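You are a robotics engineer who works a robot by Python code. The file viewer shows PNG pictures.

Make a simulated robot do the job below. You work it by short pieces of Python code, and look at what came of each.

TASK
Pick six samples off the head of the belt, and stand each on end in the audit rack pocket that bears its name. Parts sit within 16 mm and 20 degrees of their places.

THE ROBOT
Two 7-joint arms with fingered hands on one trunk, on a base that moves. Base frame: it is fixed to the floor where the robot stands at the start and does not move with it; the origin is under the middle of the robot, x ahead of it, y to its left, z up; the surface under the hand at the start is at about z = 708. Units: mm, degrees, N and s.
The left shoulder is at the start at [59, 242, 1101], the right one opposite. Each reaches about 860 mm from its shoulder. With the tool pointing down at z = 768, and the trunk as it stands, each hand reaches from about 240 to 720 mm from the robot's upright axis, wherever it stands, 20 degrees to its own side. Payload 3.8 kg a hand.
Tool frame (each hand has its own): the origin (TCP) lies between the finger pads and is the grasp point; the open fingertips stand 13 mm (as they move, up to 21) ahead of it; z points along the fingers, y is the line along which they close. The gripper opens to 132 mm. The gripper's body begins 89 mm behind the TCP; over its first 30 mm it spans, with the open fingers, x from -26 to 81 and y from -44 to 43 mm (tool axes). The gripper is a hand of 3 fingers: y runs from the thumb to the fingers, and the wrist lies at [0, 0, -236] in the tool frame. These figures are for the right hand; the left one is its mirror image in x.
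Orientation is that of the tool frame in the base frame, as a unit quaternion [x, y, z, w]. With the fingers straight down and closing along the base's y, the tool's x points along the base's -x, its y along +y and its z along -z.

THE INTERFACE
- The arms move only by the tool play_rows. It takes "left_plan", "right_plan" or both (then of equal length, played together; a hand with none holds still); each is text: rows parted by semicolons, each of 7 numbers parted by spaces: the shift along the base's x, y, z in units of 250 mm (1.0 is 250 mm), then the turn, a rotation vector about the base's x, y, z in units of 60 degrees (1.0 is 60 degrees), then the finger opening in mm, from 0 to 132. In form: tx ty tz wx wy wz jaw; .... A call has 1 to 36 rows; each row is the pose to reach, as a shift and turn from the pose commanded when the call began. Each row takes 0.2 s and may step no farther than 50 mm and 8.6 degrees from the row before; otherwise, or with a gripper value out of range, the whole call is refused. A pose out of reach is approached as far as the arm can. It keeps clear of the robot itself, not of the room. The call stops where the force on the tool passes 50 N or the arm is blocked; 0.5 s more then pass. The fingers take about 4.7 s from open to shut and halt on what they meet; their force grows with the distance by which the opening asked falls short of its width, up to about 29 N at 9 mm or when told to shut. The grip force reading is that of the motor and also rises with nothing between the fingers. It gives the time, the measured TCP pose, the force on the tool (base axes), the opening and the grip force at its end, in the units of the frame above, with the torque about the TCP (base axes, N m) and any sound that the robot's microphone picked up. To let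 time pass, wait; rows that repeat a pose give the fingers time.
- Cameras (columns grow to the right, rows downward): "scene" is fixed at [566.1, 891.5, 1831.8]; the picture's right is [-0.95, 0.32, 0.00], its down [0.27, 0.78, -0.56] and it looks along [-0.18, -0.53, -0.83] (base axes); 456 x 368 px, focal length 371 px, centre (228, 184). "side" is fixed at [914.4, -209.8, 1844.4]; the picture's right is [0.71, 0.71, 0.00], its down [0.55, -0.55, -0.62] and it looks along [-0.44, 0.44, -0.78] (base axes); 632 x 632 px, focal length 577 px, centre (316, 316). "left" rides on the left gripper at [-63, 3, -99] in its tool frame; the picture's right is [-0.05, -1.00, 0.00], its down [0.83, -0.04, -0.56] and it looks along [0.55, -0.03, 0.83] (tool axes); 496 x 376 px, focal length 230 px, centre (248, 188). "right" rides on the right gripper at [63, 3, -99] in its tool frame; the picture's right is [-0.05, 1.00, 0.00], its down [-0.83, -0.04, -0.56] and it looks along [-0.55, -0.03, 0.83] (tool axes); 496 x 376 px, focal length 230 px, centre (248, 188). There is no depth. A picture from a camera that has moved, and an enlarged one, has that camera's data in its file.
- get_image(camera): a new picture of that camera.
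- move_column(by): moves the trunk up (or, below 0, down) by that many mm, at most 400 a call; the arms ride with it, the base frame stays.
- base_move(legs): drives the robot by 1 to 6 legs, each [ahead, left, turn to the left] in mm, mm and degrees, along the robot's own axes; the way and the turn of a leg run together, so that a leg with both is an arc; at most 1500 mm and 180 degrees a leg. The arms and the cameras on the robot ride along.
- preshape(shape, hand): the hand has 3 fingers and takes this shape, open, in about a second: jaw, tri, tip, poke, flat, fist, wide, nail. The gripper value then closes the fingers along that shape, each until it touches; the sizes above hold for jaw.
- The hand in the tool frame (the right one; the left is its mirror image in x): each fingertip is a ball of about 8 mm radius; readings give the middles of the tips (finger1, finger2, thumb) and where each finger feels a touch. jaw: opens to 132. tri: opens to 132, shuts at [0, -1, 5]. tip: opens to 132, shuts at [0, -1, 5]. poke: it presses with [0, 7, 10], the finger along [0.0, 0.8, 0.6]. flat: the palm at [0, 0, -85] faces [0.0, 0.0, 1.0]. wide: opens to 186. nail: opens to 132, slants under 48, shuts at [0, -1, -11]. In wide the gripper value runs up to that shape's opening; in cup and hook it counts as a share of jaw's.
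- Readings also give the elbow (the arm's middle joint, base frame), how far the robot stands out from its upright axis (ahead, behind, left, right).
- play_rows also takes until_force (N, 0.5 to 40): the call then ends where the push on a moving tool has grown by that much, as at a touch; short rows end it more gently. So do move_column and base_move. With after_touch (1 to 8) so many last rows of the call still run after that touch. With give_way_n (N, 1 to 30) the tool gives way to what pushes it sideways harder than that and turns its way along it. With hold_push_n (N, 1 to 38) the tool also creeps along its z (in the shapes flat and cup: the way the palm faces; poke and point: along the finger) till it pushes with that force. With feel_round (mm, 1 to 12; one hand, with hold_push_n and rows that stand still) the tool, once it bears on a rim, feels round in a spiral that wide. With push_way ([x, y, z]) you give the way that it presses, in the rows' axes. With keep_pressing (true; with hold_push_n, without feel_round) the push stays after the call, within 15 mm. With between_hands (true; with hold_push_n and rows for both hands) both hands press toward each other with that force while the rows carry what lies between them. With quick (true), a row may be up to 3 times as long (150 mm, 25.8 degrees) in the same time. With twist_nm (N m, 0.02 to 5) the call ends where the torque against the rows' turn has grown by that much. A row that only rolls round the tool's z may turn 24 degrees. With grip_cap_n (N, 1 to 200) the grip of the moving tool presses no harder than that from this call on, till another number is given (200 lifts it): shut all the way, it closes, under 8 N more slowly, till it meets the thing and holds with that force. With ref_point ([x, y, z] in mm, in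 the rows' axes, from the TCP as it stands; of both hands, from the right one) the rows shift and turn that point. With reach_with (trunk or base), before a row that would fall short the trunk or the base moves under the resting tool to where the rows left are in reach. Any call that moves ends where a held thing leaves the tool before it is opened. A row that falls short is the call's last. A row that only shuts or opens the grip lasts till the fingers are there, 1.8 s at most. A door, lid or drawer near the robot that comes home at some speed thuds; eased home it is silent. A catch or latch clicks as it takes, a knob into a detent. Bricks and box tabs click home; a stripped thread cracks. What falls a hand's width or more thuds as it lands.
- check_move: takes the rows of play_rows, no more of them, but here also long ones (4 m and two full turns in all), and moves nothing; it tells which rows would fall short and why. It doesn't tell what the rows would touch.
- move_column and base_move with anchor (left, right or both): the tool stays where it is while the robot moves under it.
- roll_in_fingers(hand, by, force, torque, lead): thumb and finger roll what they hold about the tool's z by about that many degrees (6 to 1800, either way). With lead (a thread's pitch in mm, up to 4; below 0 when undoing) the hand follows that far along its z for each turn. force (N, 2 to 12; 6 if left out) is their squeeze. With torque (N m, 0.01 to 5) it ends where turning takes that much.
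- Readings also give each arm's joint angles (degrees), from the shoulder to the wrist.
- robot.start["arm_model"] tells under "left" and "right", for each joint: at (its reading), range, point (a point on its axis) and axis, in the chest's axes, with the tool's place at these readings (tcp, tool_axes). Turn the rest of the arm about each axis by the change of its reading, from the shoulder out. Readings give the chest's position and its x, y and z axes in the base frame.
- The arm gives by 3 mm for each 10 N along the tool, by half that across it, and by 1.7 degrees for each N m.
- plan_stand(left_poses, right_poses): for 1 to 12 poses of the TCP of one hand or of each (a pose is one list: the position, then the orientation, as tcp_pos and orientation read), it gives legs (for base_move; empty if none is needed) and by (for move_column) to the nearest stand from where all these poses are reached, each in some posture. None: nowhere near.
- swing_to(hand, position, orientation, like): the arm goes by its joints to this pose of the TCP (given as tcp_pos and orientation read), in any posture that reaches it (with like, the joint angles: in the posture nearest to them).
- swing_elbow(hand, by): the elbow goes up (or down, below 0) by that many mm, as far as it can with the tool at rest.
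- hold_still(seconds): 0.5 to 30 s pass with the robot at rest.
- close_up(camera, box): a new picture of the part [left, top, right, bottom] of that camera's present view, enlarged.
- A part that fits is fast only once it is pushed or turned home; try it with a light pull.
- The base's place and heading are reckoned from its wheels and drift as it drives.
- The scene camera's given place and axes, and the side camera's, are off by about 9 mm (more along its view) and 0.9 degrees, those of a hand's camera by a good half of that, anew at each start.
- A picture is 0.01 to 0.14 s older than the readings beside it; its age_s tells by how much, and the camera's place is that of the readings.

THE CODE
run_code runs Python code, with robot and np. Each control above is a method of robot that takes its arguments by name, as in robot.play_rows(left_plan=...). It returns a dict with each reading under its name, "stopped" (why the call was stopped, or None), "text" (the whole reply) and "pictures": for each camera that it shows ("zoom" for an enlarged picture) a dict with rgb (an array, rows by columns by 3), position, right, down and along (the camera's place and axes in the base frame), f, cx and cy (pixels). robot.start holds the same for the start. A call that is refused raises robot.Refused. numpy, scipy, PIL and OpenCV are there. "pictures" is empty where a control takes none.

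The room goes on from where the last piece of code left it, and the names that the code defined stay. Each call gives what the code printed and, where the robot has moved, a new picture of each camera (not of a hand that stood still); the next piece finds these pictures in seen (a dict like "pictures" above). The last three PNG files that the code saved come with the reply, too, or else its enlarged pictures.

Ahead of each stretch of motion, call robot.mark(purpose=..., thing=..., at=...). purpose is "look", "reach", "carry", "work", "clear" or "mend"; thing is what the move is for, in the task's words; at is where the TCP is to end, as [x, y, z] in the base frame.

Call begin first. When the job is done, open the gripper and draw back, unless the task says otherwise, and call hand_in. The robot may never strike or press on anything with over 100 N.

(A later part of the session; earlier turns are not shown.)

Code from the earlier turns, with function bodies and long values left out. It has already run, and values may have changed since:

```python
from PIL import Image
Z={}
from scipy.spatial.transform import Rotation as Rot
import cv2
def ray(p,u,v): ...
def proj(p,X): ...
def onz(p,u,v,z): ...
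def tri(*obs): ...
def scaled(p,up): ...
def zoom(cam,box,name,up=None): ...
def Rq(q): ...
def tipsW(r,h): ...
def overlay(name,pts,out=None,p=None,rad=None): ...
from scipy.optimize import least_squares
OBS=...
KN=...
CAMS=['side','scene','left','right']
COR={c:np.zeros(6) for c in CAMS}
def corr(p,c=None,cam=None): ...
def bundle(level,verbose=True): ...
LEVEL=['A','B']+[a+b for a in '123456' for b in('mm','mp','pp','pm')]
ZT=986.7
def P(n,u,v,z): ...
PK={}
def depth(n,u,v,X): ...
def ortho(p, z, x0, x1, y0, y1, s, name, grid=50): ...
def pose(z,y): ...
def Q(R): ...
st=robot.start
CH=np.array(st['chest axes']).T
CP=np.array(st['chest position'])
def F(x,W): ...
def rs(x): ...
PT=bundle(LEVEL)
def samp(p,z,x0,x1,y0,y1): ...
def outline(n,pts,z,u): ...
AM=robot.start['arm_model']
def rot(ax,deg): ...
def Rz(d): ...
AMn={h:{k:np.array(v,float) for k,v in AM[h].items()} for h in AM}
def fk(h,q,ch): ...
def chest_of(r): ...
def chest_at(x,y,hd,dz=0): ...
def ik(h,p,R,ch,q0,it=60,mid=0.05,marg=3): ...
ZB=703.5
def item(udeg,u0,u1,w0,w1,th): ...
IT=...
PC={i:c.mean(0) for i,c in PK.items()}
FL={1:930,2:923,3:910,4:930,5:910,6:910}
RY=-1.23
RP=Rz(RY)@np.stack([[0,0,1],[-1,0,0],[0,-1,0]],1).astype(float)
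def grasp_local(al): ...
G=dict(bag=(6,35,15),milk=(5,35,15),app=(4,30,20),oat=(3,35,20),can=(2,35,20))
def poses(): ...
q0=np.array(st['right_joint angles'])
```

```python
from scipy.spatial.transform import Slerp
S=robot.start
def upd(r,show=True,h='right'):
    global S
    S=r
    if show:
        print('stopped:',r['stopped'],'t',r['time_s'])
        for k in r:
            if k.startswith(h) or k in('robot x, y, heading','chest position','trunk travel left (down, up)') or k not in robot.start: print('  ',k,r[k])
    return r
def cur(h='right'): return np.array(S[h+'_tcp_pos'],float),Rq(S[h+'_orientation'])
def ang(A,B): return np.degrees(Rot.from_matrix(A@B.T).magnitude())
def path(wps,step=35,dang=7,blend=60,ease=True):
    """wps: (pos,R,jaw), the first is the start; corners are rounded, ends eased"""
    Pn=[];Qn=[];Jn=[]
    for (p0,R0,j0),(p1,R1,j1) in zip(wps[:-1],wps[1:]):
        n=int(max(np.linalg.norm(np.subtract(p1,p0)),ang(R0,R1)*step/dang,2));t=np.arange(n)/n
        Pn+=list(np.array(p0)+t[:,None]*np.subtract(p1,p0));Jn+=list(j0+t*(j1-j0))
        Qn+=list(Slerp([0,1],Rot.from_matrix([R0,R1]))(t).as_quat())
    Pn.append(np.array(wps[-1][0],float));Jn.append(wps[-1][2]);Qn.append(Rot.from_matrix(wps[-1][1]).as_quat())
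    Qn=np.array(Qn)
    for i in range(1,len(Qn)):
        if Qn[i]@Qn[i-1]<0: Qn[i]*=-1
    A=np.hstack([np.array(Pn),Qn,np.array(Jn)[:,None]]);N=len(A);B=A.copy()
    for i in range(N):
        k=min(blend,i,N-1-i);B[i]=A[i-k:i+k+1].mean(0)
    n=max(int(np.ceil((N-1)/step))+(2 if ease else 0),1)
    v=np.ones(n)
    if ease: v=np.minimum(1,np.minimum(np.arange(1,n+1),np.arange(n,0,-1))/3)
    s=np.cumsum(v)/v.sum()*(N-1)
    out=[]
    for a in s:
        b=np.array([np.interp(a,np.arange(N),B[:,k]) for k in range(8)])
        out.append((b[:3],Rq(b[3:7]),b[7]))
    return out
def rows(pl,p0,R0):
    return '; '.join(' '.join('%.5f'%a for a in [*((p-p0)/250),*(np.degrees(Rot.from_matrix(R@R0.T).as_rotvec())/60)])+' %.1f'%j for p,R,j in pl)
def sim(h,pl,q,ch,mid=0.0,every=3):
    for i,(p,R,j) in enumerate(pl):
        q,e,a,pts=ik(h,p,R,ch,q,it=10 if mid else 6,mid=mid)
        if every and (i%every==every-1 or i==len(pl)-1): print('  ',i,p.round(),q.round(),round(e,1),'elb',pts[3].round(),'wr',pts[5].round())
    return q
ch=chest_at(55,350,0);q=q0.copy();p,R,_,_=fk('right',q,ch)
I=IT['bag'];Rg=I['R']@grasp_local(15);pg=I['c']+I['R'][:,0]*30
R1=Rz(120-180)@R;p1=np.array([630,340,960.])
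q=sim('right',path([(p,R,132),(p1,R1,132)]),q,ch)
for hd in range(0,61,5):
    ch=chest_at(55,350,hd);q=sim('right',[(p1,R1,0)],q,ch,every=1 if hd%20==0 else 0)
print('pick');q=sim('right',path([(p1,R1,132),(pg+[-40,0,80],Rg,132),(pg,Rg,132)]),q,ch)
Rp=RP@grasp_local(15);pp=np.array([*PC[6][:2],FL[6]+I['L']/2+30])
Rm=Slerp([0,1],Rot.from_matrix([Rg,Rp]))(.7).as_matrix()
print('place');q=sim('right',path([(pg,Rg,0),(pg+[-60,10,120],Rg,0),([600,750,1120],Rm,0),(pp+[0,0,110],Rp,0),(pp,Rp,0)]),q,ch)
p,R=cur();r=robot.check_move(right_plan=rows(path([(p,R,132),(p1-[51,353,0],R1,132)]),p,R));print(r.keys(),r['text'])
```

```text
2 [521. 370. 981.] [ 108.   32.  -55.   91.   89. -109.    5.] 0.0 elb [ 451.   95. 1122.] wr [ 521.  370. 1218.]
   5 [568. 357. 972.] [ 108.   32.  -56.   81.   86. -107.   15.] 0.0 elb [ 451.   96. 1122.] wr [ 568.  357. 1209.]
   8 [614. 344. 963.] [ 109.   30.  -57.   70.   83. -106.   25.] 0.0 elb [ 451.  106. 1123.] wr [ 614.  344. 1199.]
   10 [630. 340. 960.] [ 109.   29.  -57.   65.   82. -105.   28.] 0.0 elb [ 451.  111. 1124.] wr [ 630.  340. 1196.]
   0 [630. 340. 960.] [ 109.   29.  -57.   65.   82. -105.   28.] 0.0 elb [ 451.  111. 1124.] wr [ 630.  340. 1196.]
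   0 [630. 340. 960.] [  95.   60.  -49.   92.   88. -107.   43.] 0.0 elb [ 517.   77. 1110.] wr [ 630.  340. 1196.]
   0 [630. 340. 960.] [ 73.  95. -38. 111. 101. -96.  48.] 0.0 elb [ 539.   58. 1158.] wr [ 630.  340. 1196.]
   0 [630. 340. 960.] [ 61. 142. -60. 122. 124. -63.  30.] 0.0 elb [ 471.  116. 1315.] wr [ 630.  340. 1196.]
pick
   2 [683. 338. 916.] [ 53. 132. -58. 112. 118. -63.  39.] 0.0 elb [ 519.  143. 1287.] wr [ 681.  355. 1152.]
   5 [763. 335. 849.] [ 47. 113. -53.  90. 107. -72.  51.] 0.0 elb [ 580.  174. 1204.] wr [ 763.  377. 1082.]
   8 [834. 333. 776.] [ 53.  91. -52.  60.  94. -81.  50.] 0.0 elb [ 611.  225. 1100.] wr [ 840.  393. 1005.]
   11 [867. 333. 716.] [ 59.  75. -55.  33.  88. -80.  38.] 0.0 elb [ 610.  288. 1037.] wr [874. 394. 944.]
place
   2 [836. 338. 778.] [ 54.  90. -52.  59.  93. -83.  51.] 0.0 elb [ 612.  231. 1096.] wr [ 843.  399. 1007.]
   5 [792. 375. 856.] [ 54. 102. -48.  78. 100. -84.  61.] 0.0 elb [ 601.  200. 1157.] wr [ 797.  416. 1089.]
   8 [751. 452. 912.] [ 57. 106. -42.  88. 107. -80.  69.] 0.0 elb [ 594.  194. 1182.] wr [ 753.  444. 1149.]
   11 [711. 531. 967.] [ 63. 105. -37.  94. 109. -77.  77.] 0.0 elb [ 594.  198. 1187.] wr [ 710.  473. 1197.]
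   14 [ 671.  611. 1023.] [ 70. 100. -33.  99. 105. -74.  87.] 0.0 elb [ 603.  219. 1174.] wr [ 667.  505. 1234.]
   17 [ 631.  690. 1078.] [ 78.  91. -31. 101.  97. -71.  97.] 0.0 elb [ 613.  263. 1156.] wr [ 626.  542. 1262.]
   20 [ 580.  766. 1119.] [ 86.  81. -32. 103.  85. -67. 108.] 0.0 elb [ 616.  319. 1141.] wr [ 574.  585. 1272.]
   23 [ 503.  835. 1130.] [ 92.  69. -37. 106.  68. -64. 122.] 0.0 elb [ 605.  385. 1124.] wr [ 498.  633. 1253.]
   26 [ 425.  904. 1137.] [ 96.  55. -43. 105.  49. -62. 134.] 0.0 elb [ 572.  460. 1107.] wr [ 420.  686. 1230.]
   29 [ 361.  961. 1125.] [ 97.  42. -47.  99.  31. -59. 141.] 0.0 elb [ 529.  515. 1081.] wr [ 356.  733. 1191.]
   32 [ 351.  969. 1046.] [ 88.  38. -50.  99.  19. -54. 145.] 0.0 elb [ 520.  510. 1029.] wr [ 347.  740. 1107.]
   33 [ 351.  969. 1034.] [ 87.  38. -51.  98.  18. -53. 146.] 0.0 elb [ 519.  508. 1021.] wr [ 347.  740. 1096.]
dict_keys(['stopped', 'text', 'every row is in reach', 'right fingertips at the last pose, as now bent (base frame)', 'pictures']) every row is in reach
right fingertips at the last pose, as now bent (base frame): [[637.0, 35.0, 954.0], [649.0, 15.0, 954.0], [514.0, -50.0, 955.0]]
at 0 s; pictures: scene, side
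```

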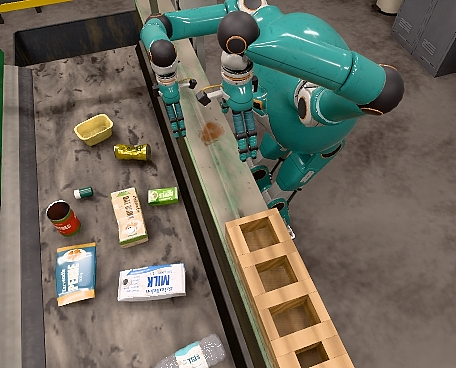

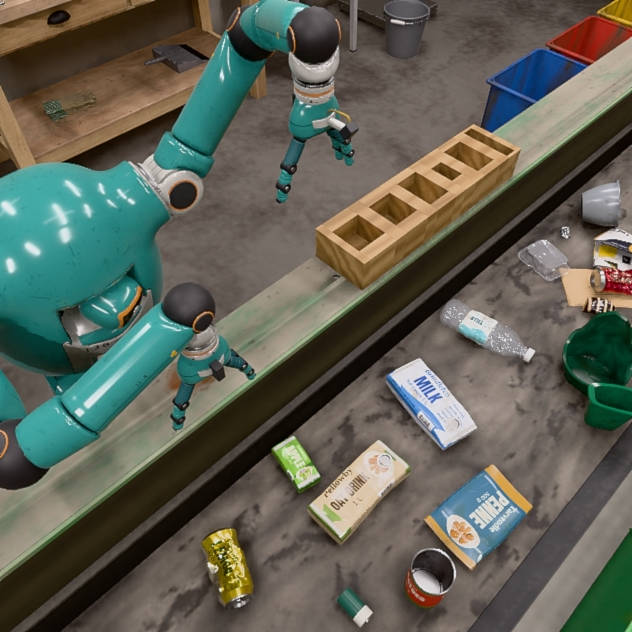

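```python
CMD={h:cur(h) for h in('left','right')};JAW={'left':132,'right':132}
def go(wps,h='right',step=35,dang=7,blend=60,ease=True,show=True,dry=False,**kw):
    p0,R0=CMD[h]
    pl=path([(p0,R0,JAW[h])]+[(np.array(p,float),R,j) for p,R,j in wps],step,dang,blend,ease)
    if dry:
        print(len(pl),'rows');sim(h,pl,np.array(S[h+'_joint angles']),chest_of(S))
        print(robot.check_move(**{h+'_plan':rows(pl,p0,R0)})['text']);return pl
    r=robot.play_rows(**{h+'_plan':rows(pl,p0,R0)},**kw)
    upd(r,show,h)
    CMD[h]=cur(h) if r['stopped'] else (pl[-1][0],pl[-1][1]);JAW[h]=pl[-1][2]
    p,R=cur(h);print('err',(p-pl[-1][0]).round(1),round(ang(R,pl[-1][1]),2))
    return r
p1=np.array([600,35,925.]);R1=Rz(-60)@CMD['right'][1]
pl=go([(p1,R1,132)],dry=True)
robot.mark(purpose='reach',thing='penne bag sample',at=list(p1))
r=go([(p1,R1,132)])
```

```text
11 rows
   2 [474.  28. 974.] [ 108.   30.  -55.   88.   88. -108.    4.] 0.0 elb [ 400. -247. 1120.] wr [ 474.   28. 1211.]
   5 [528.  31. 953.] [ 109.   27.  -58.   75.   84. -105.   13.] 0.0 elb [ 400. -229. 1116.] wr [ 528.   31. 1189.]
   8 [582.  34. 932.] [ 110.   21.  -59.   56.   80. -101.   20.] 0.0 elb [ 398. -196. 1116.] wr [ 582.   34. 1168.]
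   10 [600.  35. 925.] [ 111.   18.  -60.   48.   79. -100.   22.] 0.0 elb [ 395. -178. 1118.] wr [ 600.   35. 1161.]
every row is in reach
right fingertips at the last pose, as now bent (base frame): [[658.0, 83.0, 919.0], [670.0, 62.0, 919.0], [535.0, -2.0, 920.0]]
stopped: None t 2.6
   right_tcp_pos [599.0, 35.1, 925.9]
   right_orientation [0.501, 0.865, 0.001, -0.001]
   right_ft_force [0.1, 0.8, -0.1]
   right_wrist_torque [0.01, -0.01, -0.04]
   right_finger_gap 131.9
   right_grasp_force 0.0
   right_shape jaw
   right_fingertips [[12.1, 74.3, 4.8], [-11.7, 73.7, 5.0], [-0.1, -73.7, 3.9]]
   right_joint angles [114.8, 20.5, -69.4, 48.8, 88.5, -95.0, 22.8]
   right_elbow [394.5, -181.4, 1137.3]
   right joints allow a turn about the tool's z of [150.0, -190.0]
   trunk travel left (down, up) [-409.0, 73.0]
   robot x, y, heading [4.0, -2.6, -0.1]
   chest position [30.4, -0.8, 1110.4]
err [-1.   0.1  0.9] 0.28
at 3 s; pictures: scene, right, side
```

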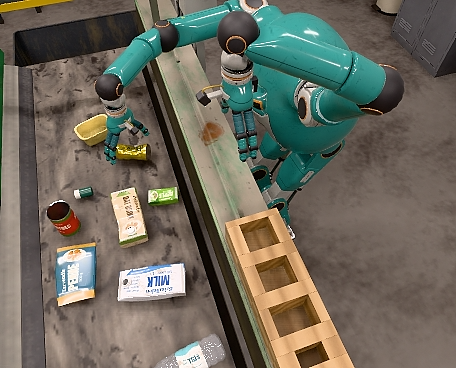

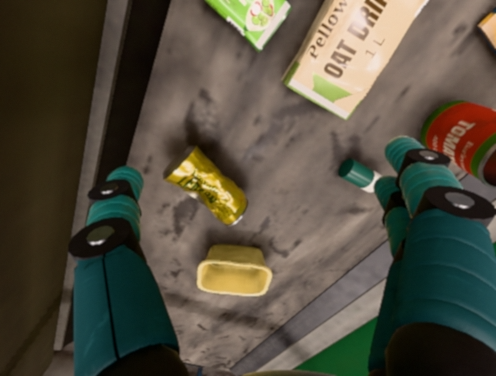

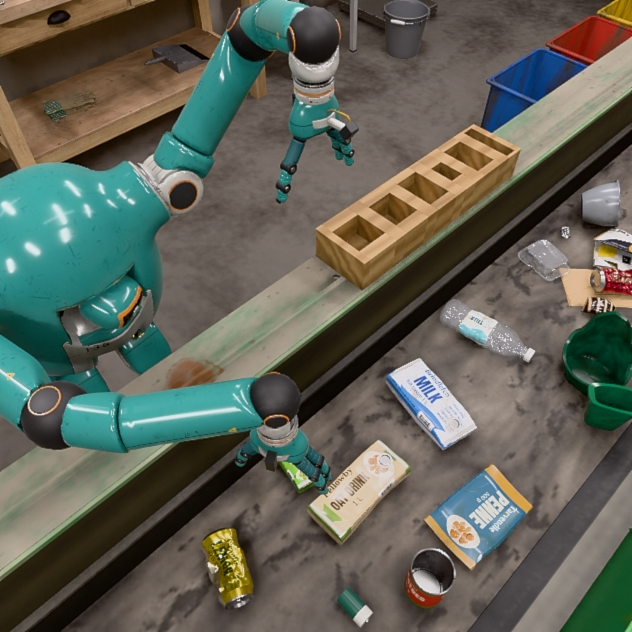

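```python
from PIL import ImageDraw
def marks(name,pts,rad=None,p=None):
    p=p or corr(Z[name]);im=Z[name]['rgb'].copy()
    for k,X in pts.items():
        X=np.asarray(X,float);d=(X-p['position'])@p['along']
        if d<=0: continue
        uv=proj(p,X)
        if 0<=uv[0]<im.shape[1] and 0<=uv[1]<im.shape[0]:
            rr=3 if rad is None else int(round(rad*p['f']/d))
            cv2.circle(im,(int(uv[0]),int(uv[1])),rr,(255,0,255),1,cv2.LINE_AA);print(name,k,uv.round())
    Image.fromarray(im).save(name+'.png')
S1=S;T1=tipsW(S,'right')
zoom('side',[228,400,340,512],'t4');marks('t4',dict(enumerate(T1)),8)
zoom('scene',[95,115,160,168],'t5');marks('t5',dict(enumerate(T1)),8)
zoom('right',[220,0,400,136],'h2');marks('h2',PT)
```

```text
t4 0 [848. 650.]
t4 1 [814. 763.]
t4 2 [118. 521.]
t5 0 [257. 662.]
t5 1 [192. 608.]
t5 2 [709. 263.]
h2 oat_t1 [383. 460.]
h2 oat_t2 [695. 651.]
h2 oat_P [524. 326.]
h2 app_dot [201.  43.]
h2 app_t3 [391.  26.]
h2 app_t4 [220. 267.]
h2 app_E [139.  26.]
at 3 s; pictures: t4.png, t5.png, h2.png
```

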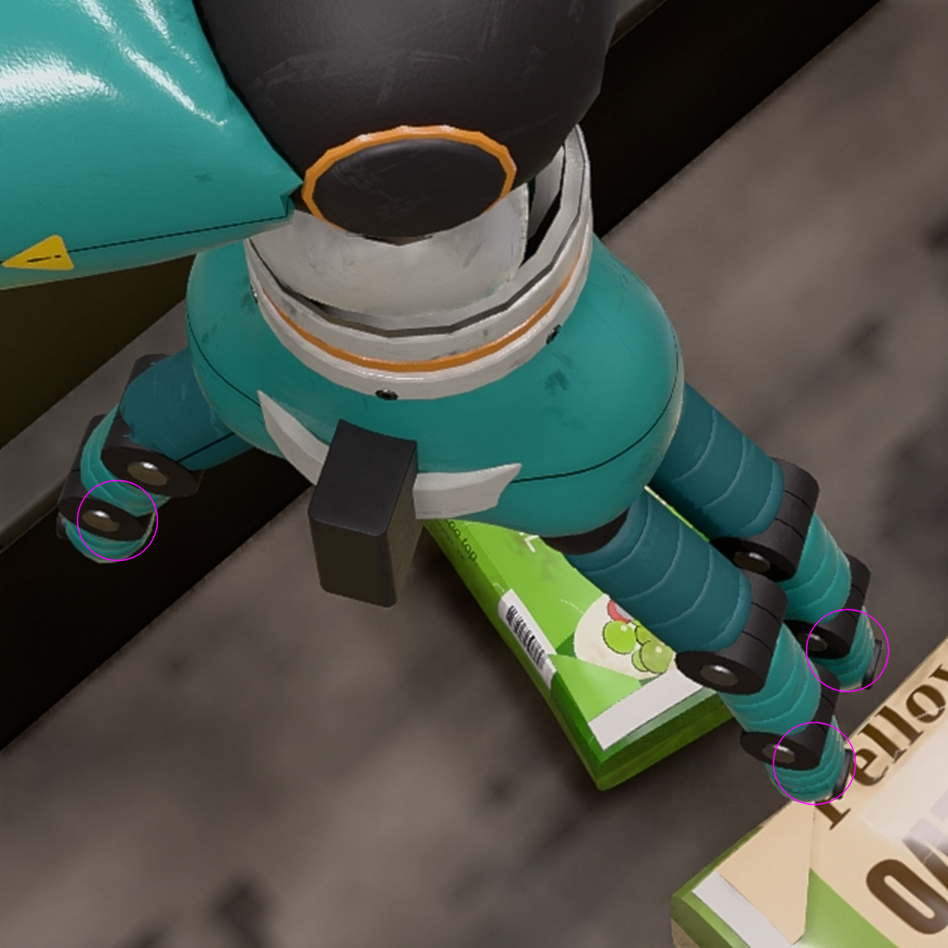

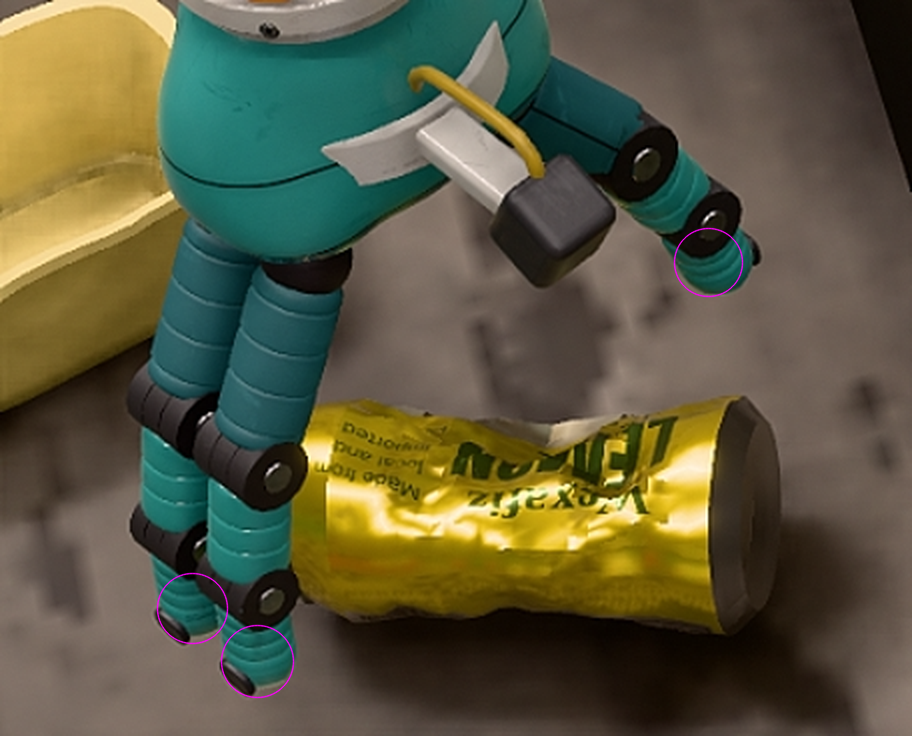

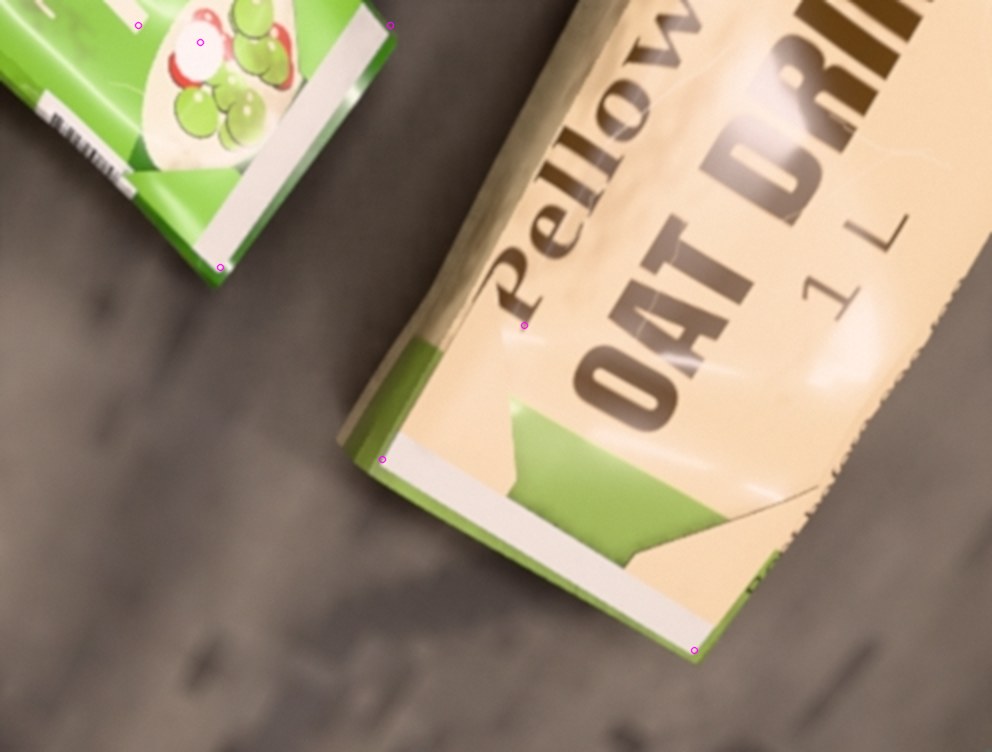

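```python
zoom('right',[140,135,272,235],'h3');marks('h3',PT)
zoom('right',[60,150,180,241],'h4');marks('h4',dict(enumerate(T1)),8)
zoom('right',[345,125,465,216],'h5');marks('h5',dict(enumerate(T1)),8)
p,R=cur();print(R.T@(Z['h3']['position']-p),R.T@(corr(Z['h3'])['position']-p))
```

```text
h3 can_L1 [271. 357.]
h3 can_W [409. 256.]
h3 can_d [655. 614.]
h4 2 [585. 264.]
h5 0 [511. 193.]
h5 1 [387. 511.]
[ 62.144   2.136 -97.329] [  64.689   -4.566 -104.773]
at 3 s; pictures: h3.png, h4.png, h5.png
```

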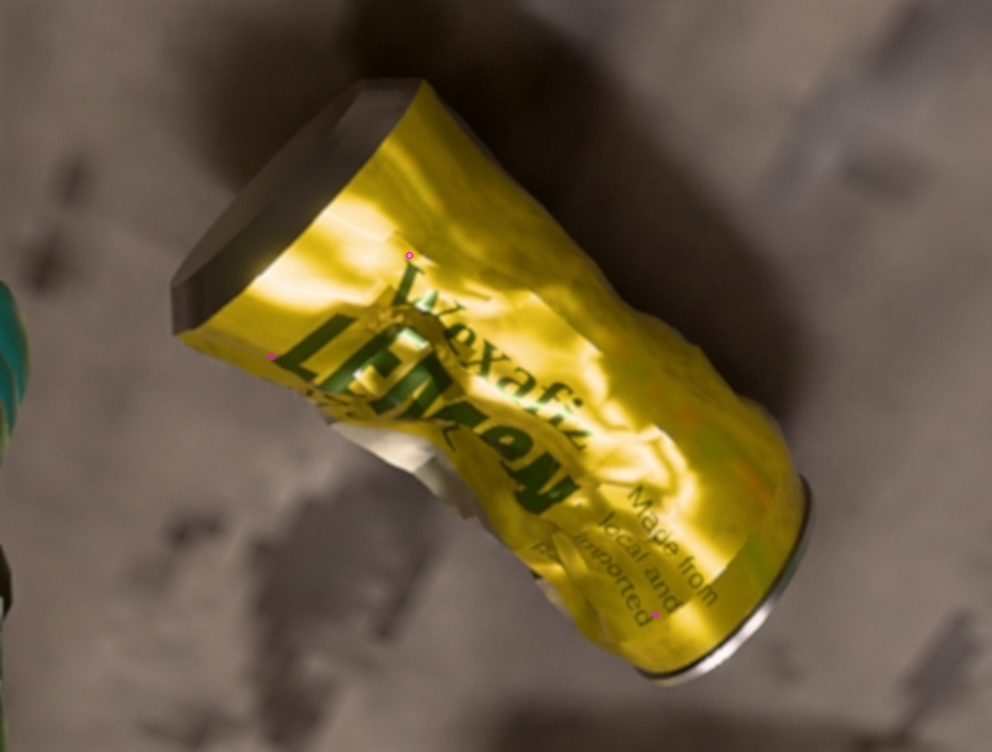

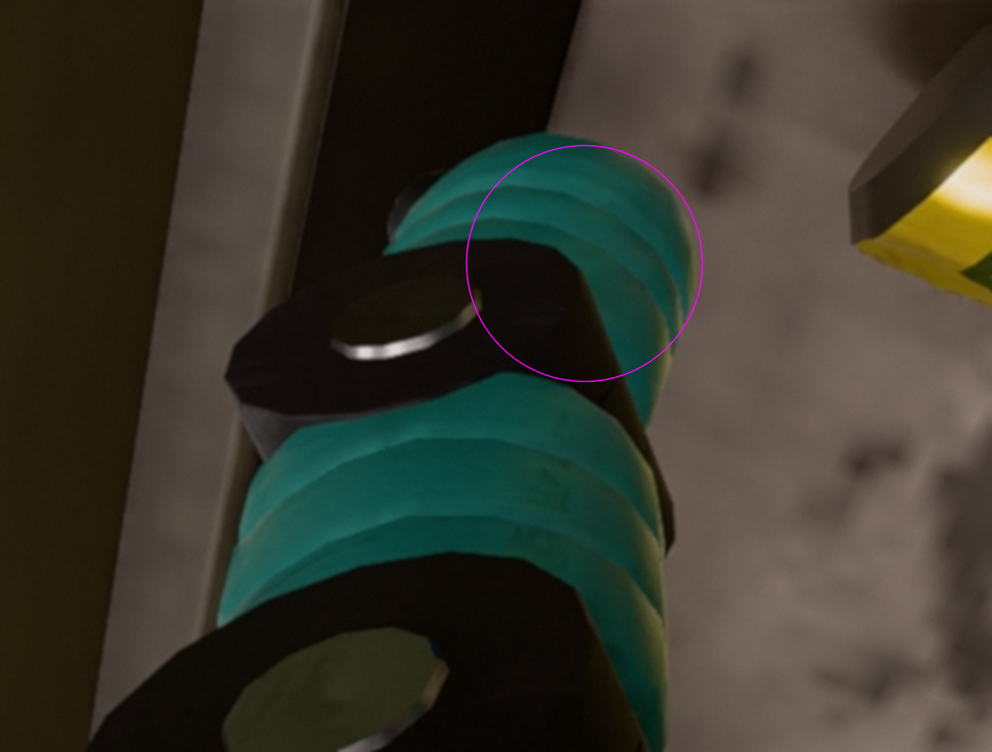

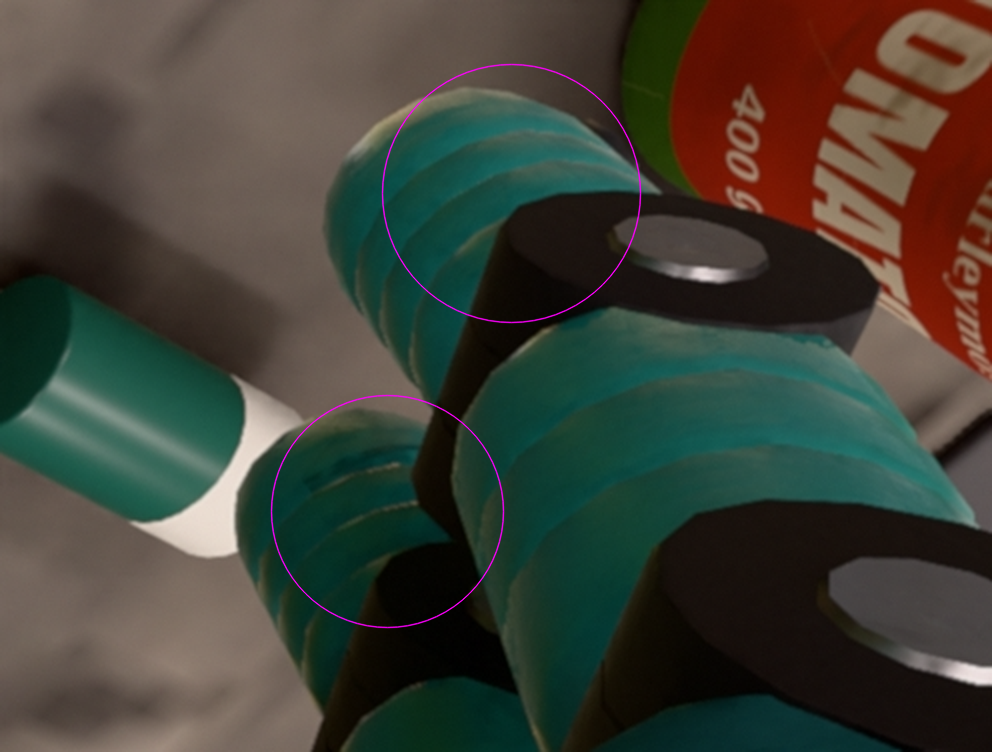

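```python
for k,o in {'oat_t1':('h2',379,467),'oat_t2':('h2',691,655),'oat_P':('h2',523,331),'app_dot':('h2',198,52),'app_t3':('h2',388,33),'app_t4':('h2',217,273),'app_E':('h2',137,33),'can_L1':('h3',272,363),'can_W':('h3',408,260),'can_d':('h3',652,620)}.items(): OBS[k].append(o)
KN+=[(T1[0],'t4',843,651),(T1[1],'t4',811,763),(T1[2],'t4',109,519),(T1[0],'t5',258,658),(T1[1],'t5',192,605),(T1[2],'t5',714,258)]
TAN=[(T1[2],'h4',uv) for uv in[(470,155),(545,133),(620,150),(675,195),(698,260)]]+[(T1[0],'h5',uv) for uv in[(465,87),(400,108),(345,155),(324,220)]]+[(T1[1],'h5',uv) for uv in[(355,407),(290,428),(245,475)]]
def bundle(level,verbose=True):
    names=list(OBS)
    X0=[tri(*[(corr(Z[n]),u,v) for n,u,v in OBS[k]])[0] for k in names]
    x0=np.concatenate([np.concatenate([COR[c] for c in CAMS]),np.ravel(X0)])
    def res(x):
        C={c:x[6*i:6*i+6] for i,c in enumerate(CAMS)}
        Pp=x[24:].reshape(-1,3);cache={}
        def cam(n):
            if n not in cache: cache[n]=corr(Z[n],C[Z[n]['cam']])
            return cache[n]
        out=[]
        for k,X in zip(names,Pp):
            for n,u,v in OBS[k]:
                p=cam(n);s=(X-p['position'])@p['along']/p['f']
                out+=list((proj(p,X)-[u,v])*s/0.5)
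        for X,n,u,v in KN:
            p=cam(n);s=(X-p['position'])@p['along']/p['f']
            out+=list((proj(p,X)-[u,v])*s/1.0)
        for c in CAMS:
            k=1 if c in('side','scene') else .6
            out+=list(C[c]/(np.array([6,6,10,.6,.6,.6])*k))
        zs=np.array([Pp[names.index(k)][2] for k in level if k in names])
        out+=list((zs-zs.mean())/0.5)
        for X,n,uv in TAN:
            o,d=ray(cam(n),*uv);out.append((np.linalg.norm(np.cross(X-o,d))-8.2)/0.7)
        return np.array(out)
    s=least_squares(res,x0,loss='soft_l1',f_scale=2)
    for i,c in enumerate(CAMS): COR[c]=s.x[6*i:6*i+6]
    print(s.cost,COR,s.fun[-12:])
    return dict(zip(names,s.x[24:].reshape(-1,3)))
PT0=PT;PT=bundle(LEVEL)
for k in ['A','1mm','2pp','4mp','bag_E1','milk_M1','oat_K','app_dot','can_W','tin_top']: print(k,PT[k].round(1),(PT[k]-PT0[k]).round(1))
for X,n,u,v in KN: print(n,(proj(corr(Z[n]),X)-[u,v]).round(),end=' ')
robot.mark(purpose='reach',thing='penne bag sample',at=[640,385,925])
r=upd(robot.base_move(legs=[[40,350,0]]))
```

```text
63.568657874268155 {'side': array([ 7.369,  0.221,  1.612, -0.071, -0.146,  0.058]), 'scene': array([2.476, 1.929, 5.643, 1.462, 0.357, 0.851]), 'left': array([ 4.619,  1.319, -2.079, -0.021,  0.119, -0.018]), 'right': array([-5.429,  2.046, -8.29 ,  0.139, -0.35 , -0.173])} [ 2.323  1.493  0.27  -0.678 -1.238 -1.025 -0.203  0.713  1.141 -0.425 -0.178  0.06 ]
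A [267.3 443.2 985.6] [-0.7  0.1 -0.7]
1mm [299.6 460.7 985.9] [-0.7  0.2 -0.7]
2pp [384.6 645.  985.6] [-0.7  0.5 -0.9]
4mp [315.8 820.5 985.6] [-1.   0.6 -1. ]
bag_E1 [883.1 276.3 725.9] [-0.1  0.2 -1.7]
milk_M1 [588.8 426.5 751.4] [-0.7  0.1 -1.7]
oat_K [670.  192.6 749. ] [-0.4 -0.  -1.2]
app_dot [559.1 113.8 730.8] [-0.4 -0.3 -0.9]
can_W [565.8 -78.6 757.1] [-0.2 -0.6 -0.4]
tin_top [868.4 122.9 811. ] [ 0.1  0.3 -1.1]
t1 [1. 5.] t1 [-1.  1.] t1 [-2. -1.] t2 [1. 3.] t2 [ 2. -2.] t3 [-2. -2.] t3 [ 3. -4.] t3 [ 1. -1.] t3 [ 1. -3.] t3 [-2. -2.] t4 [ 4. -2.] t4 [ 3. -1.] t4 [9. 0.] t5 [-1.  1.] t5 [-0.  1.] t5 [-5.  4.] stopped: None t 6.3
   right_tcp_pos [641.4, 381.0, 923.8]
   right_orientation [0.501, 0.865, 0.001, 0.0]
   right_ft_force [0.2, 0.2, 0.6]
   right_wrist_torque [0.0, -0.01, -0.04]
   right_finger_gap 131.9
   right_grasp_force 0.0
   right_shape jaw
   right_fingertips [[12.1, 74.3, 4.8], [-11.7, 73.7, 5.0], [-0.1, -73.7, 3.9]]
   right_joint angles [114.8, 20.6, -69.4, 48.9, 88.5, -94.9, 22.8]
   right_elbow [437.5, 161.1, 1136.1]
   trunk travel left (down, up) [-409.0, 73.0]
   robot x, y, heading [44.8, 344.5, 0.3]
   chest position [71.1, 344.6, 1111.0]
at 6 s; pictures: scene, right, left, side
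```

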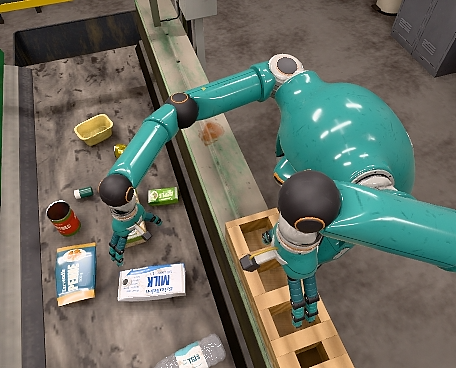

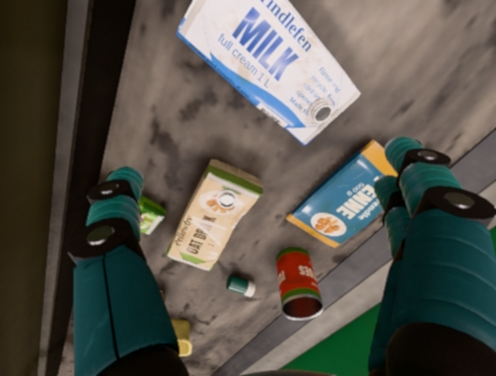

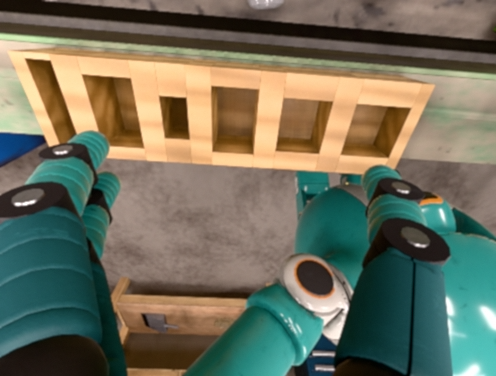

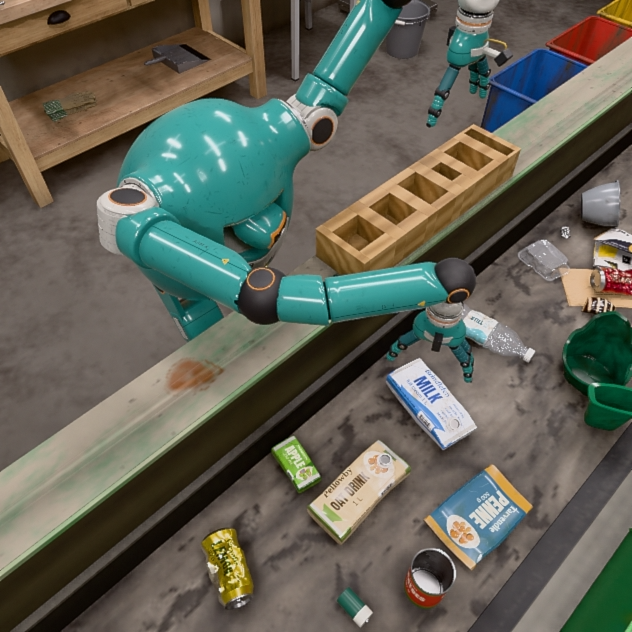

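```python
ZT=np.mean([PT[k][2] for k in LEVEL if k in PT]);print(ZT)
for i,uvs in {4:[(166,465),(245,410),(412,504),(333,560)],5:[(266,333),(392,248),(664,392),(537,484)],6:[(425,184),(485,144),(827,320),(768,363)]}.items():
    for k,uv in zip(('mm','mp','pp','pm'),uvs):
        if str(i)+k not in PT: PT[str(i)+k]=P('r2',*uv,ZT)
PT['C']=P('r2',503,113,ZT);PT['D']=P('r2',878,308,ZT)
S2=S
zoom('left',[0,35,200,187],'l2');marks('l2',PT)
zoom('left',[250,55,450,207],'l3');marks('l3',PT)
zoom('right',[170,0,370,152],'h6');marks('h6',PT)
```

```text
985.7213907728767
l2 4mm [935. 517.]
l2 4mp [812. 508.]
l2 4pm [920. 306.]
l2 4pp [785. 296.]
l2 5mm [710. 559.]
l2 5mp [508. 546.]
l2 5pp [401. 189.]
l2 5pm [645. 208.]
l2 6mm [409. 578.]
l2 6mp [308. 572.]
l2 6pp [120. 109.]
l2 6pm [246. 120.]
l2 C [258. 586.]
l2 D [39. 70.]
l3 A [694. 597.]
l3 B [913. 149.]
l3 Ab [585. 493.]
l3 Bb [743. 103.]
l3 1mm [682. 511.]
l3 1mp [444. 495.]
l3 1pp [526. 240.]
l3 1pm [795. 261.]
l3 2mm [340. 489.]
l3 2mp [124. 475.]
l3 2pp [163. 210.]
l3 2pm [409. 229.]
l3 1fl [387. 427.]
l3 2fl [101. 402.]
l3 3mm [ 16. 491.]
l3 3pm [ 44. 168.]
h6 milk_sp [752. 567.]
h6 milk_M1 [303. 182.]
h6 milk_M2 [403.  40.]
h6 milk_K1 [532. 410.]
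h6 milk_K2 [632. 290.]
h6 milk_t1 [ 45. 165.]
h6 milk_t3 [929. 472.]
h6 milk_t4 [665. 718.]
at 6 s; pictures: l2.png, l3.png, h6.png
```

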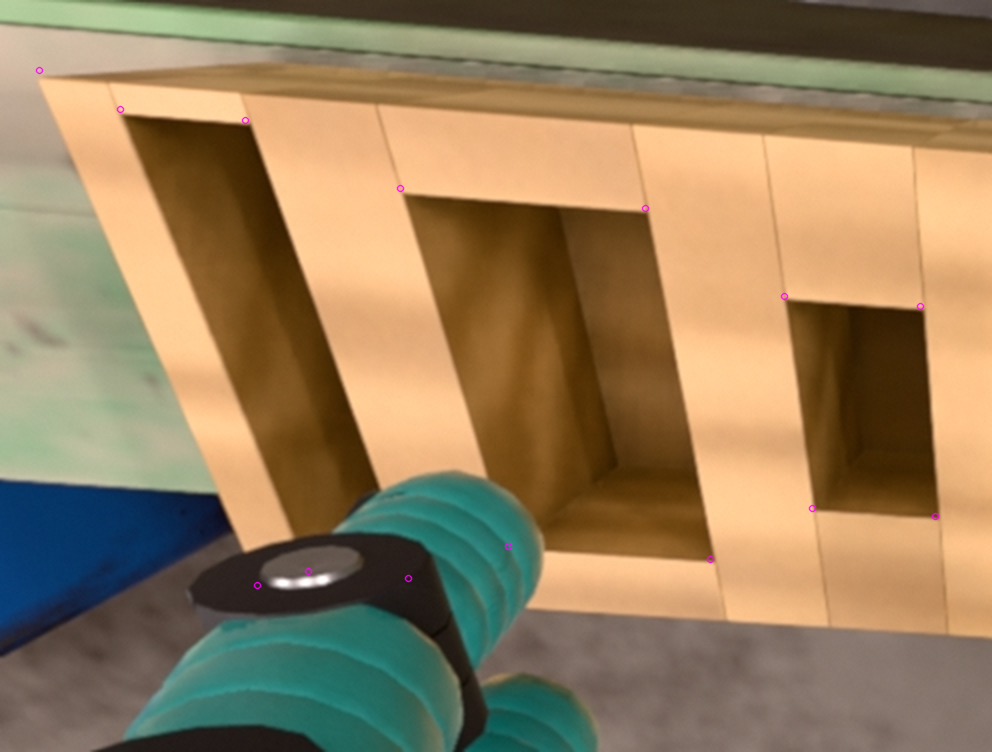

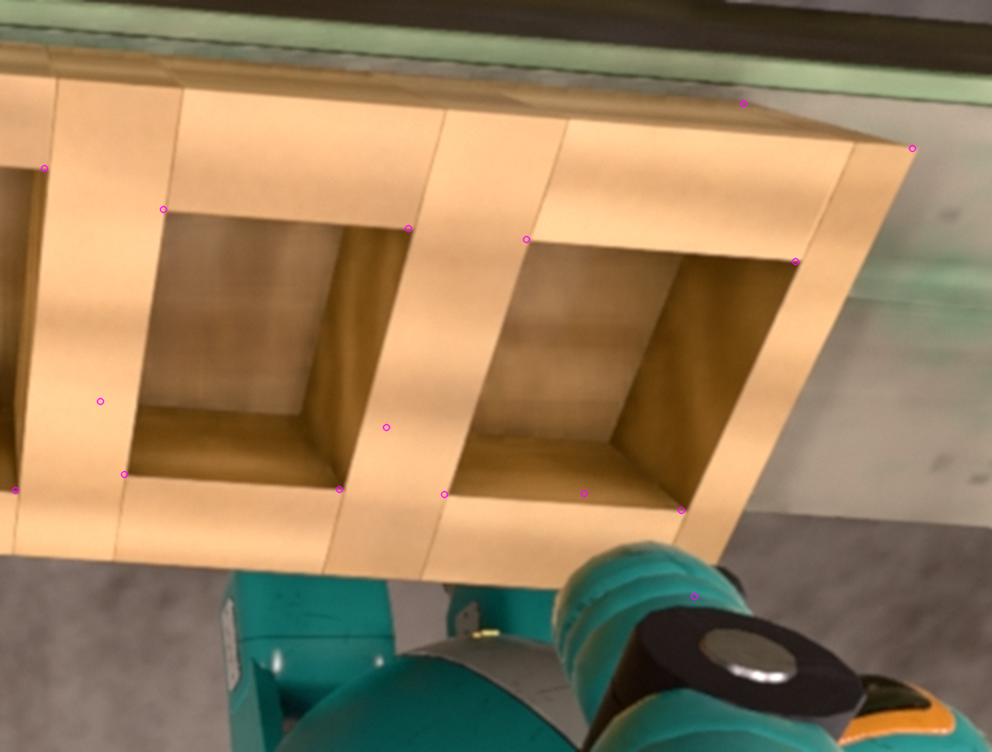

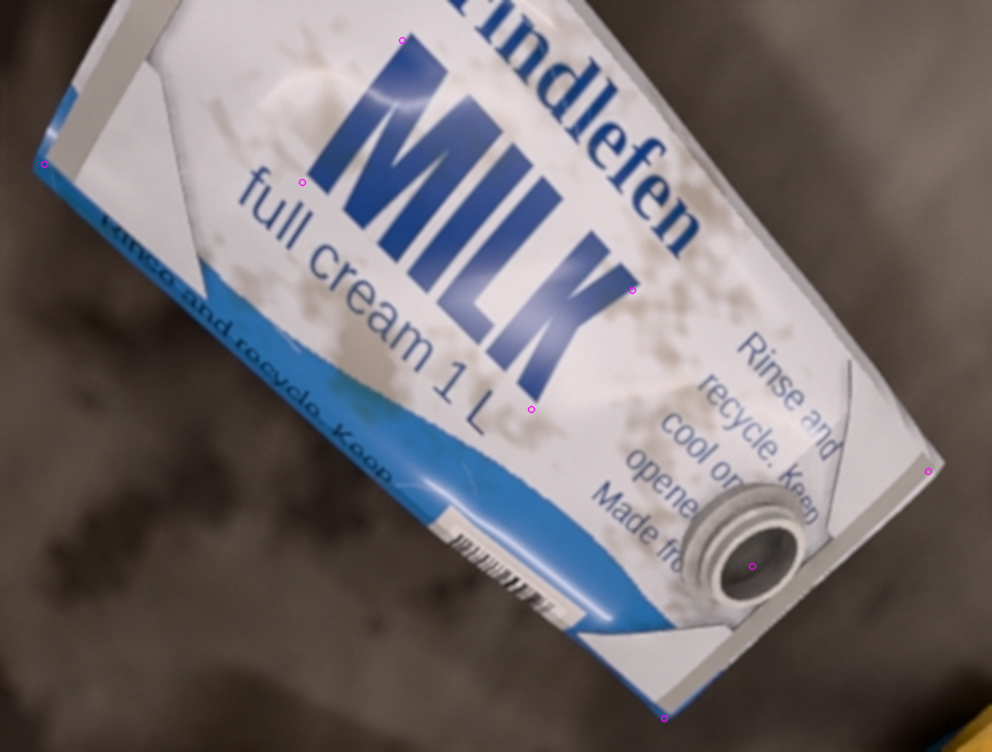

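```python
print(depth('l2',617,467,PT['5mp']+[0,-1,0]),depth('l2',860,452,PT['4mp']+[0,-1,0]))
robot.mark(purpose='reach',thing='penne bag sample',at=[641,381,924])
r=upd(robot.base_move(legs=[[9,-3,60]],anchor='right'))
print(r['text'])
```

```text
[297.658 917.681 910.815] [315.897 819.6   932.515]
stopped: None t 15.1
   right_tcp_pos [639.3, 388.2, 924.2]
   right_orientation [0.494, 0.87, 0.002, 0.001]
   right_ft_force [-0.1, 0.1, 0.2]
   right_wrist_torque [-0.01, 0.01, -0.02]
   right_finger_gap 131.9
   right_grasp_force 0.0
   right_shape jaw
   right_fingertips [[12.1, 74.3, 4.8], [-11.7, 73.7, 5.0], [-0.1, -73.7, 3.9]]
   right_joint angles [78.7, 127.8, -70.5, 120.1, 109.9, -70.2, 42.4]
   right_elbow [527.4, 125.0, 1251.7]
   trunk travel left (down, up) [-409.0, 72.0]
   robot x, y, heading [47.9, 347.4, 60.8]
   chest position [64.5, 372.3, 1111.7]
time_s: 15.1
left_tcp_pos: [-87.2, 828.8, 1223.1]
left_orientation: [-0.505, 0.863, 0.0, 0.0]
left_ft_force: [0.2, 0.2, 0.5]
left_wrist_torque: [0.0, -0.03, 0.02]
left_finger_gap: 132.1
left_grasp_force: 0.1
left_shape: jaw
left_fingertips: [[-12.3, 73.5, 5.2], [12.2, 73.8, 4.9], [0.5, -75.1, 3.6]]
left_joint angles: [28.5, 137.2, 21.6, 91.2, -40.3, 108.7, -64.8]
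left_elbow: [-304.0, 653.4, 1339.8]
right_tcp_pos: [639.3, 388.2, 924.2]
right_orientation: [0.494, 0.87, 0.002, 0.001]
right_ft_force: [-0.1, 0.1, 0.2]
right_wrist_torque: [-0.01, 0.01, -0.02]
right_finger_gap: 131.9
right_grasp_force: 0.0
right_shape: jaw
right_fingertips: [[12.1, 74.3, 4.8], [-11.7, 73.7, 5.0], [-0.1, -73.7, 3.9]]
right_joint angles: [78.7, 127.8, -70.5, 120.1, 109.9, -70.2, 42.4]
right_elbow: [527.4, 125.0, 1251.7]
trunk travel left (down, up): [-409.0, 72.0]
robot x, y, heading: [47.9, 347.4, 60.8]
stands out: [440.0, 280.0, 534.0, 598.0]
chest position: [64.5, 372.3, 1111.7]
chest axes: [[0.4515, 0.8061, -0.3826], [-0.8725, 0.4887, 0.0], [0.187, 0.3338, 0.9239]]
at 15 s; pictures: scene, right, left, side
```

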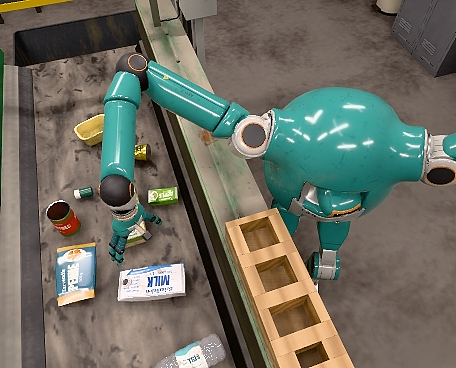

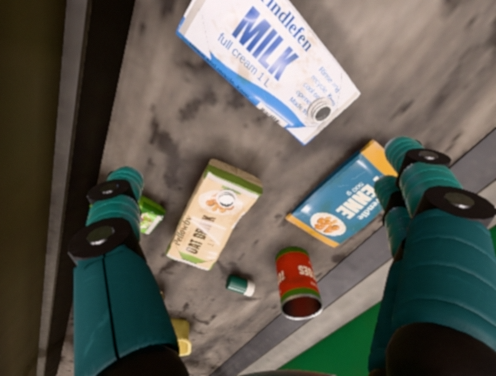

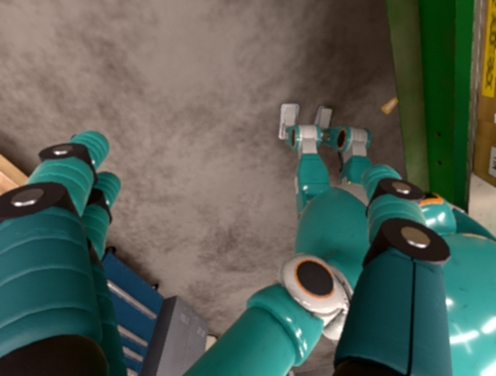

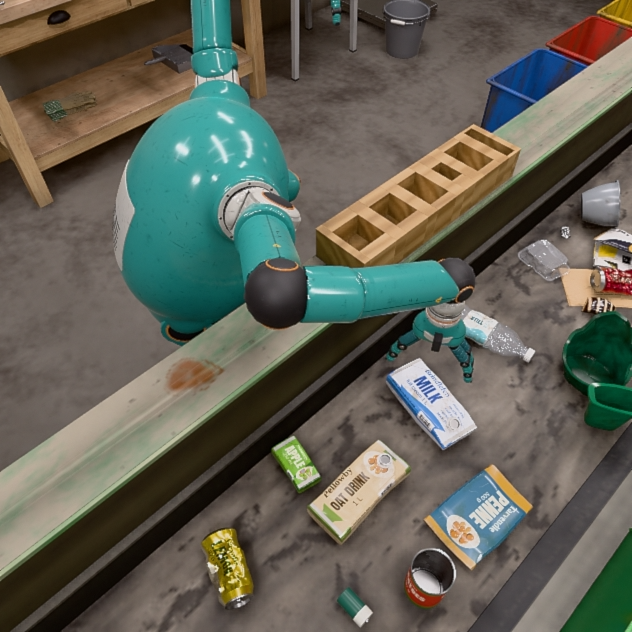

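```python
CMD={h:cur(h) for h in('left','right')}
a=np.radians(50);RL=pose([np.cos(a),0,-np.sin(a)],[0,-1,0]);pL=np.array([70,810,1150.])
pl=go([(pL,RL,132)],h='left',dry=True)
robot.mark(purpose='look',thing='names on the audit rack pockets',at=list(pL))
r=go([(pL,RL,132)],h='left')
```

```text
20 rows
   2 [ -70.  827. 1215.] [ 26. 139.  20.  90. -34. 106. -54.] 0.0 elb [-290.  654. 1349.] wr [ -83.  844. 1450.]
   5 [ -44.  824. 1203.] [ 24. 141.  16.  90. -26. 100. -37.] 0.0 elb [-284.  655. 1352.] wr [ -82.  861. 1433.]
   8 [ -17.  820. 1191.] [ 26. 141.  11.  93. -19.  92. -20.] 0.0 elb [-286.  653. 1352.] wr [ -86.  867. 1412.]
   11 [   9.  817. 1178.] [ 29. 141.   5.  98. -14.  82.  -3.] 0.0 elb [-294.  646. 1351.] wr [ -91.  862. 1388.]
   14 [  35.  814. 1166.] [ 34. 142.  -2. 106.  -9.  70.  13.] 0.0 elb [-299.  631. 1355.] wr [ -92.  846. 1363.]
   17 [  61.  811. 1154.] [ 39. 144.  -6. 115.  -6.  56.  31.] 0.6 elb [-304.  617. 1358.] wr [ -87.  822. 1337.]
   19 [  70.  810. 1150.] [ 40. 144.  -6. 117.  -6.  51.  38.] 0.5 elb [-306.  614. 1358.] wr [ -83.  811. 1330.]
every row is in reach
left fingertips at the last pose, as now bent (base frame): [[63.0, 736.0, 1138.0], [82.0, 736.0, 1154.0], [72.0, 885.0, 1147.0]]
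stopped: None t 19.6
   left_tcp_pos [68.9, 809.8, 1151.4]
   left_orientation [0.94, 0.002, 0.342, 0.001]
   left_ft_force [-0.1, 0.5, 0.2]
   left_wrist_torque [0.03, -0.01, -0.01]
   left_finger_gap 132.1
   left_grasp_force 0.1
   left_shape jaw
   left_fingertips [[-12.3, 73.5, 5.2], [12.2, 73.8, 4.9], [0.5, -75.1, 3.6]]
   left_joint angles [41.4, 133.3, 0.0, 117.6, -21.8, 54.1, 53.2]
   left_elbow [-333.5, 646.9, 1321.7]
   left joints allow a turn about the tool's z of [240.0, -130.0]
   trunk travel left (down, up) [-409.0, 72.0]
   robot x, y, heading [47.9, 347.3, 60.8]
   chest position [64.8, 373.1, 1112.6]
err [-1.1 -0.2  1.4] 0.26
at 20 s; pictures: scene, left, side
```

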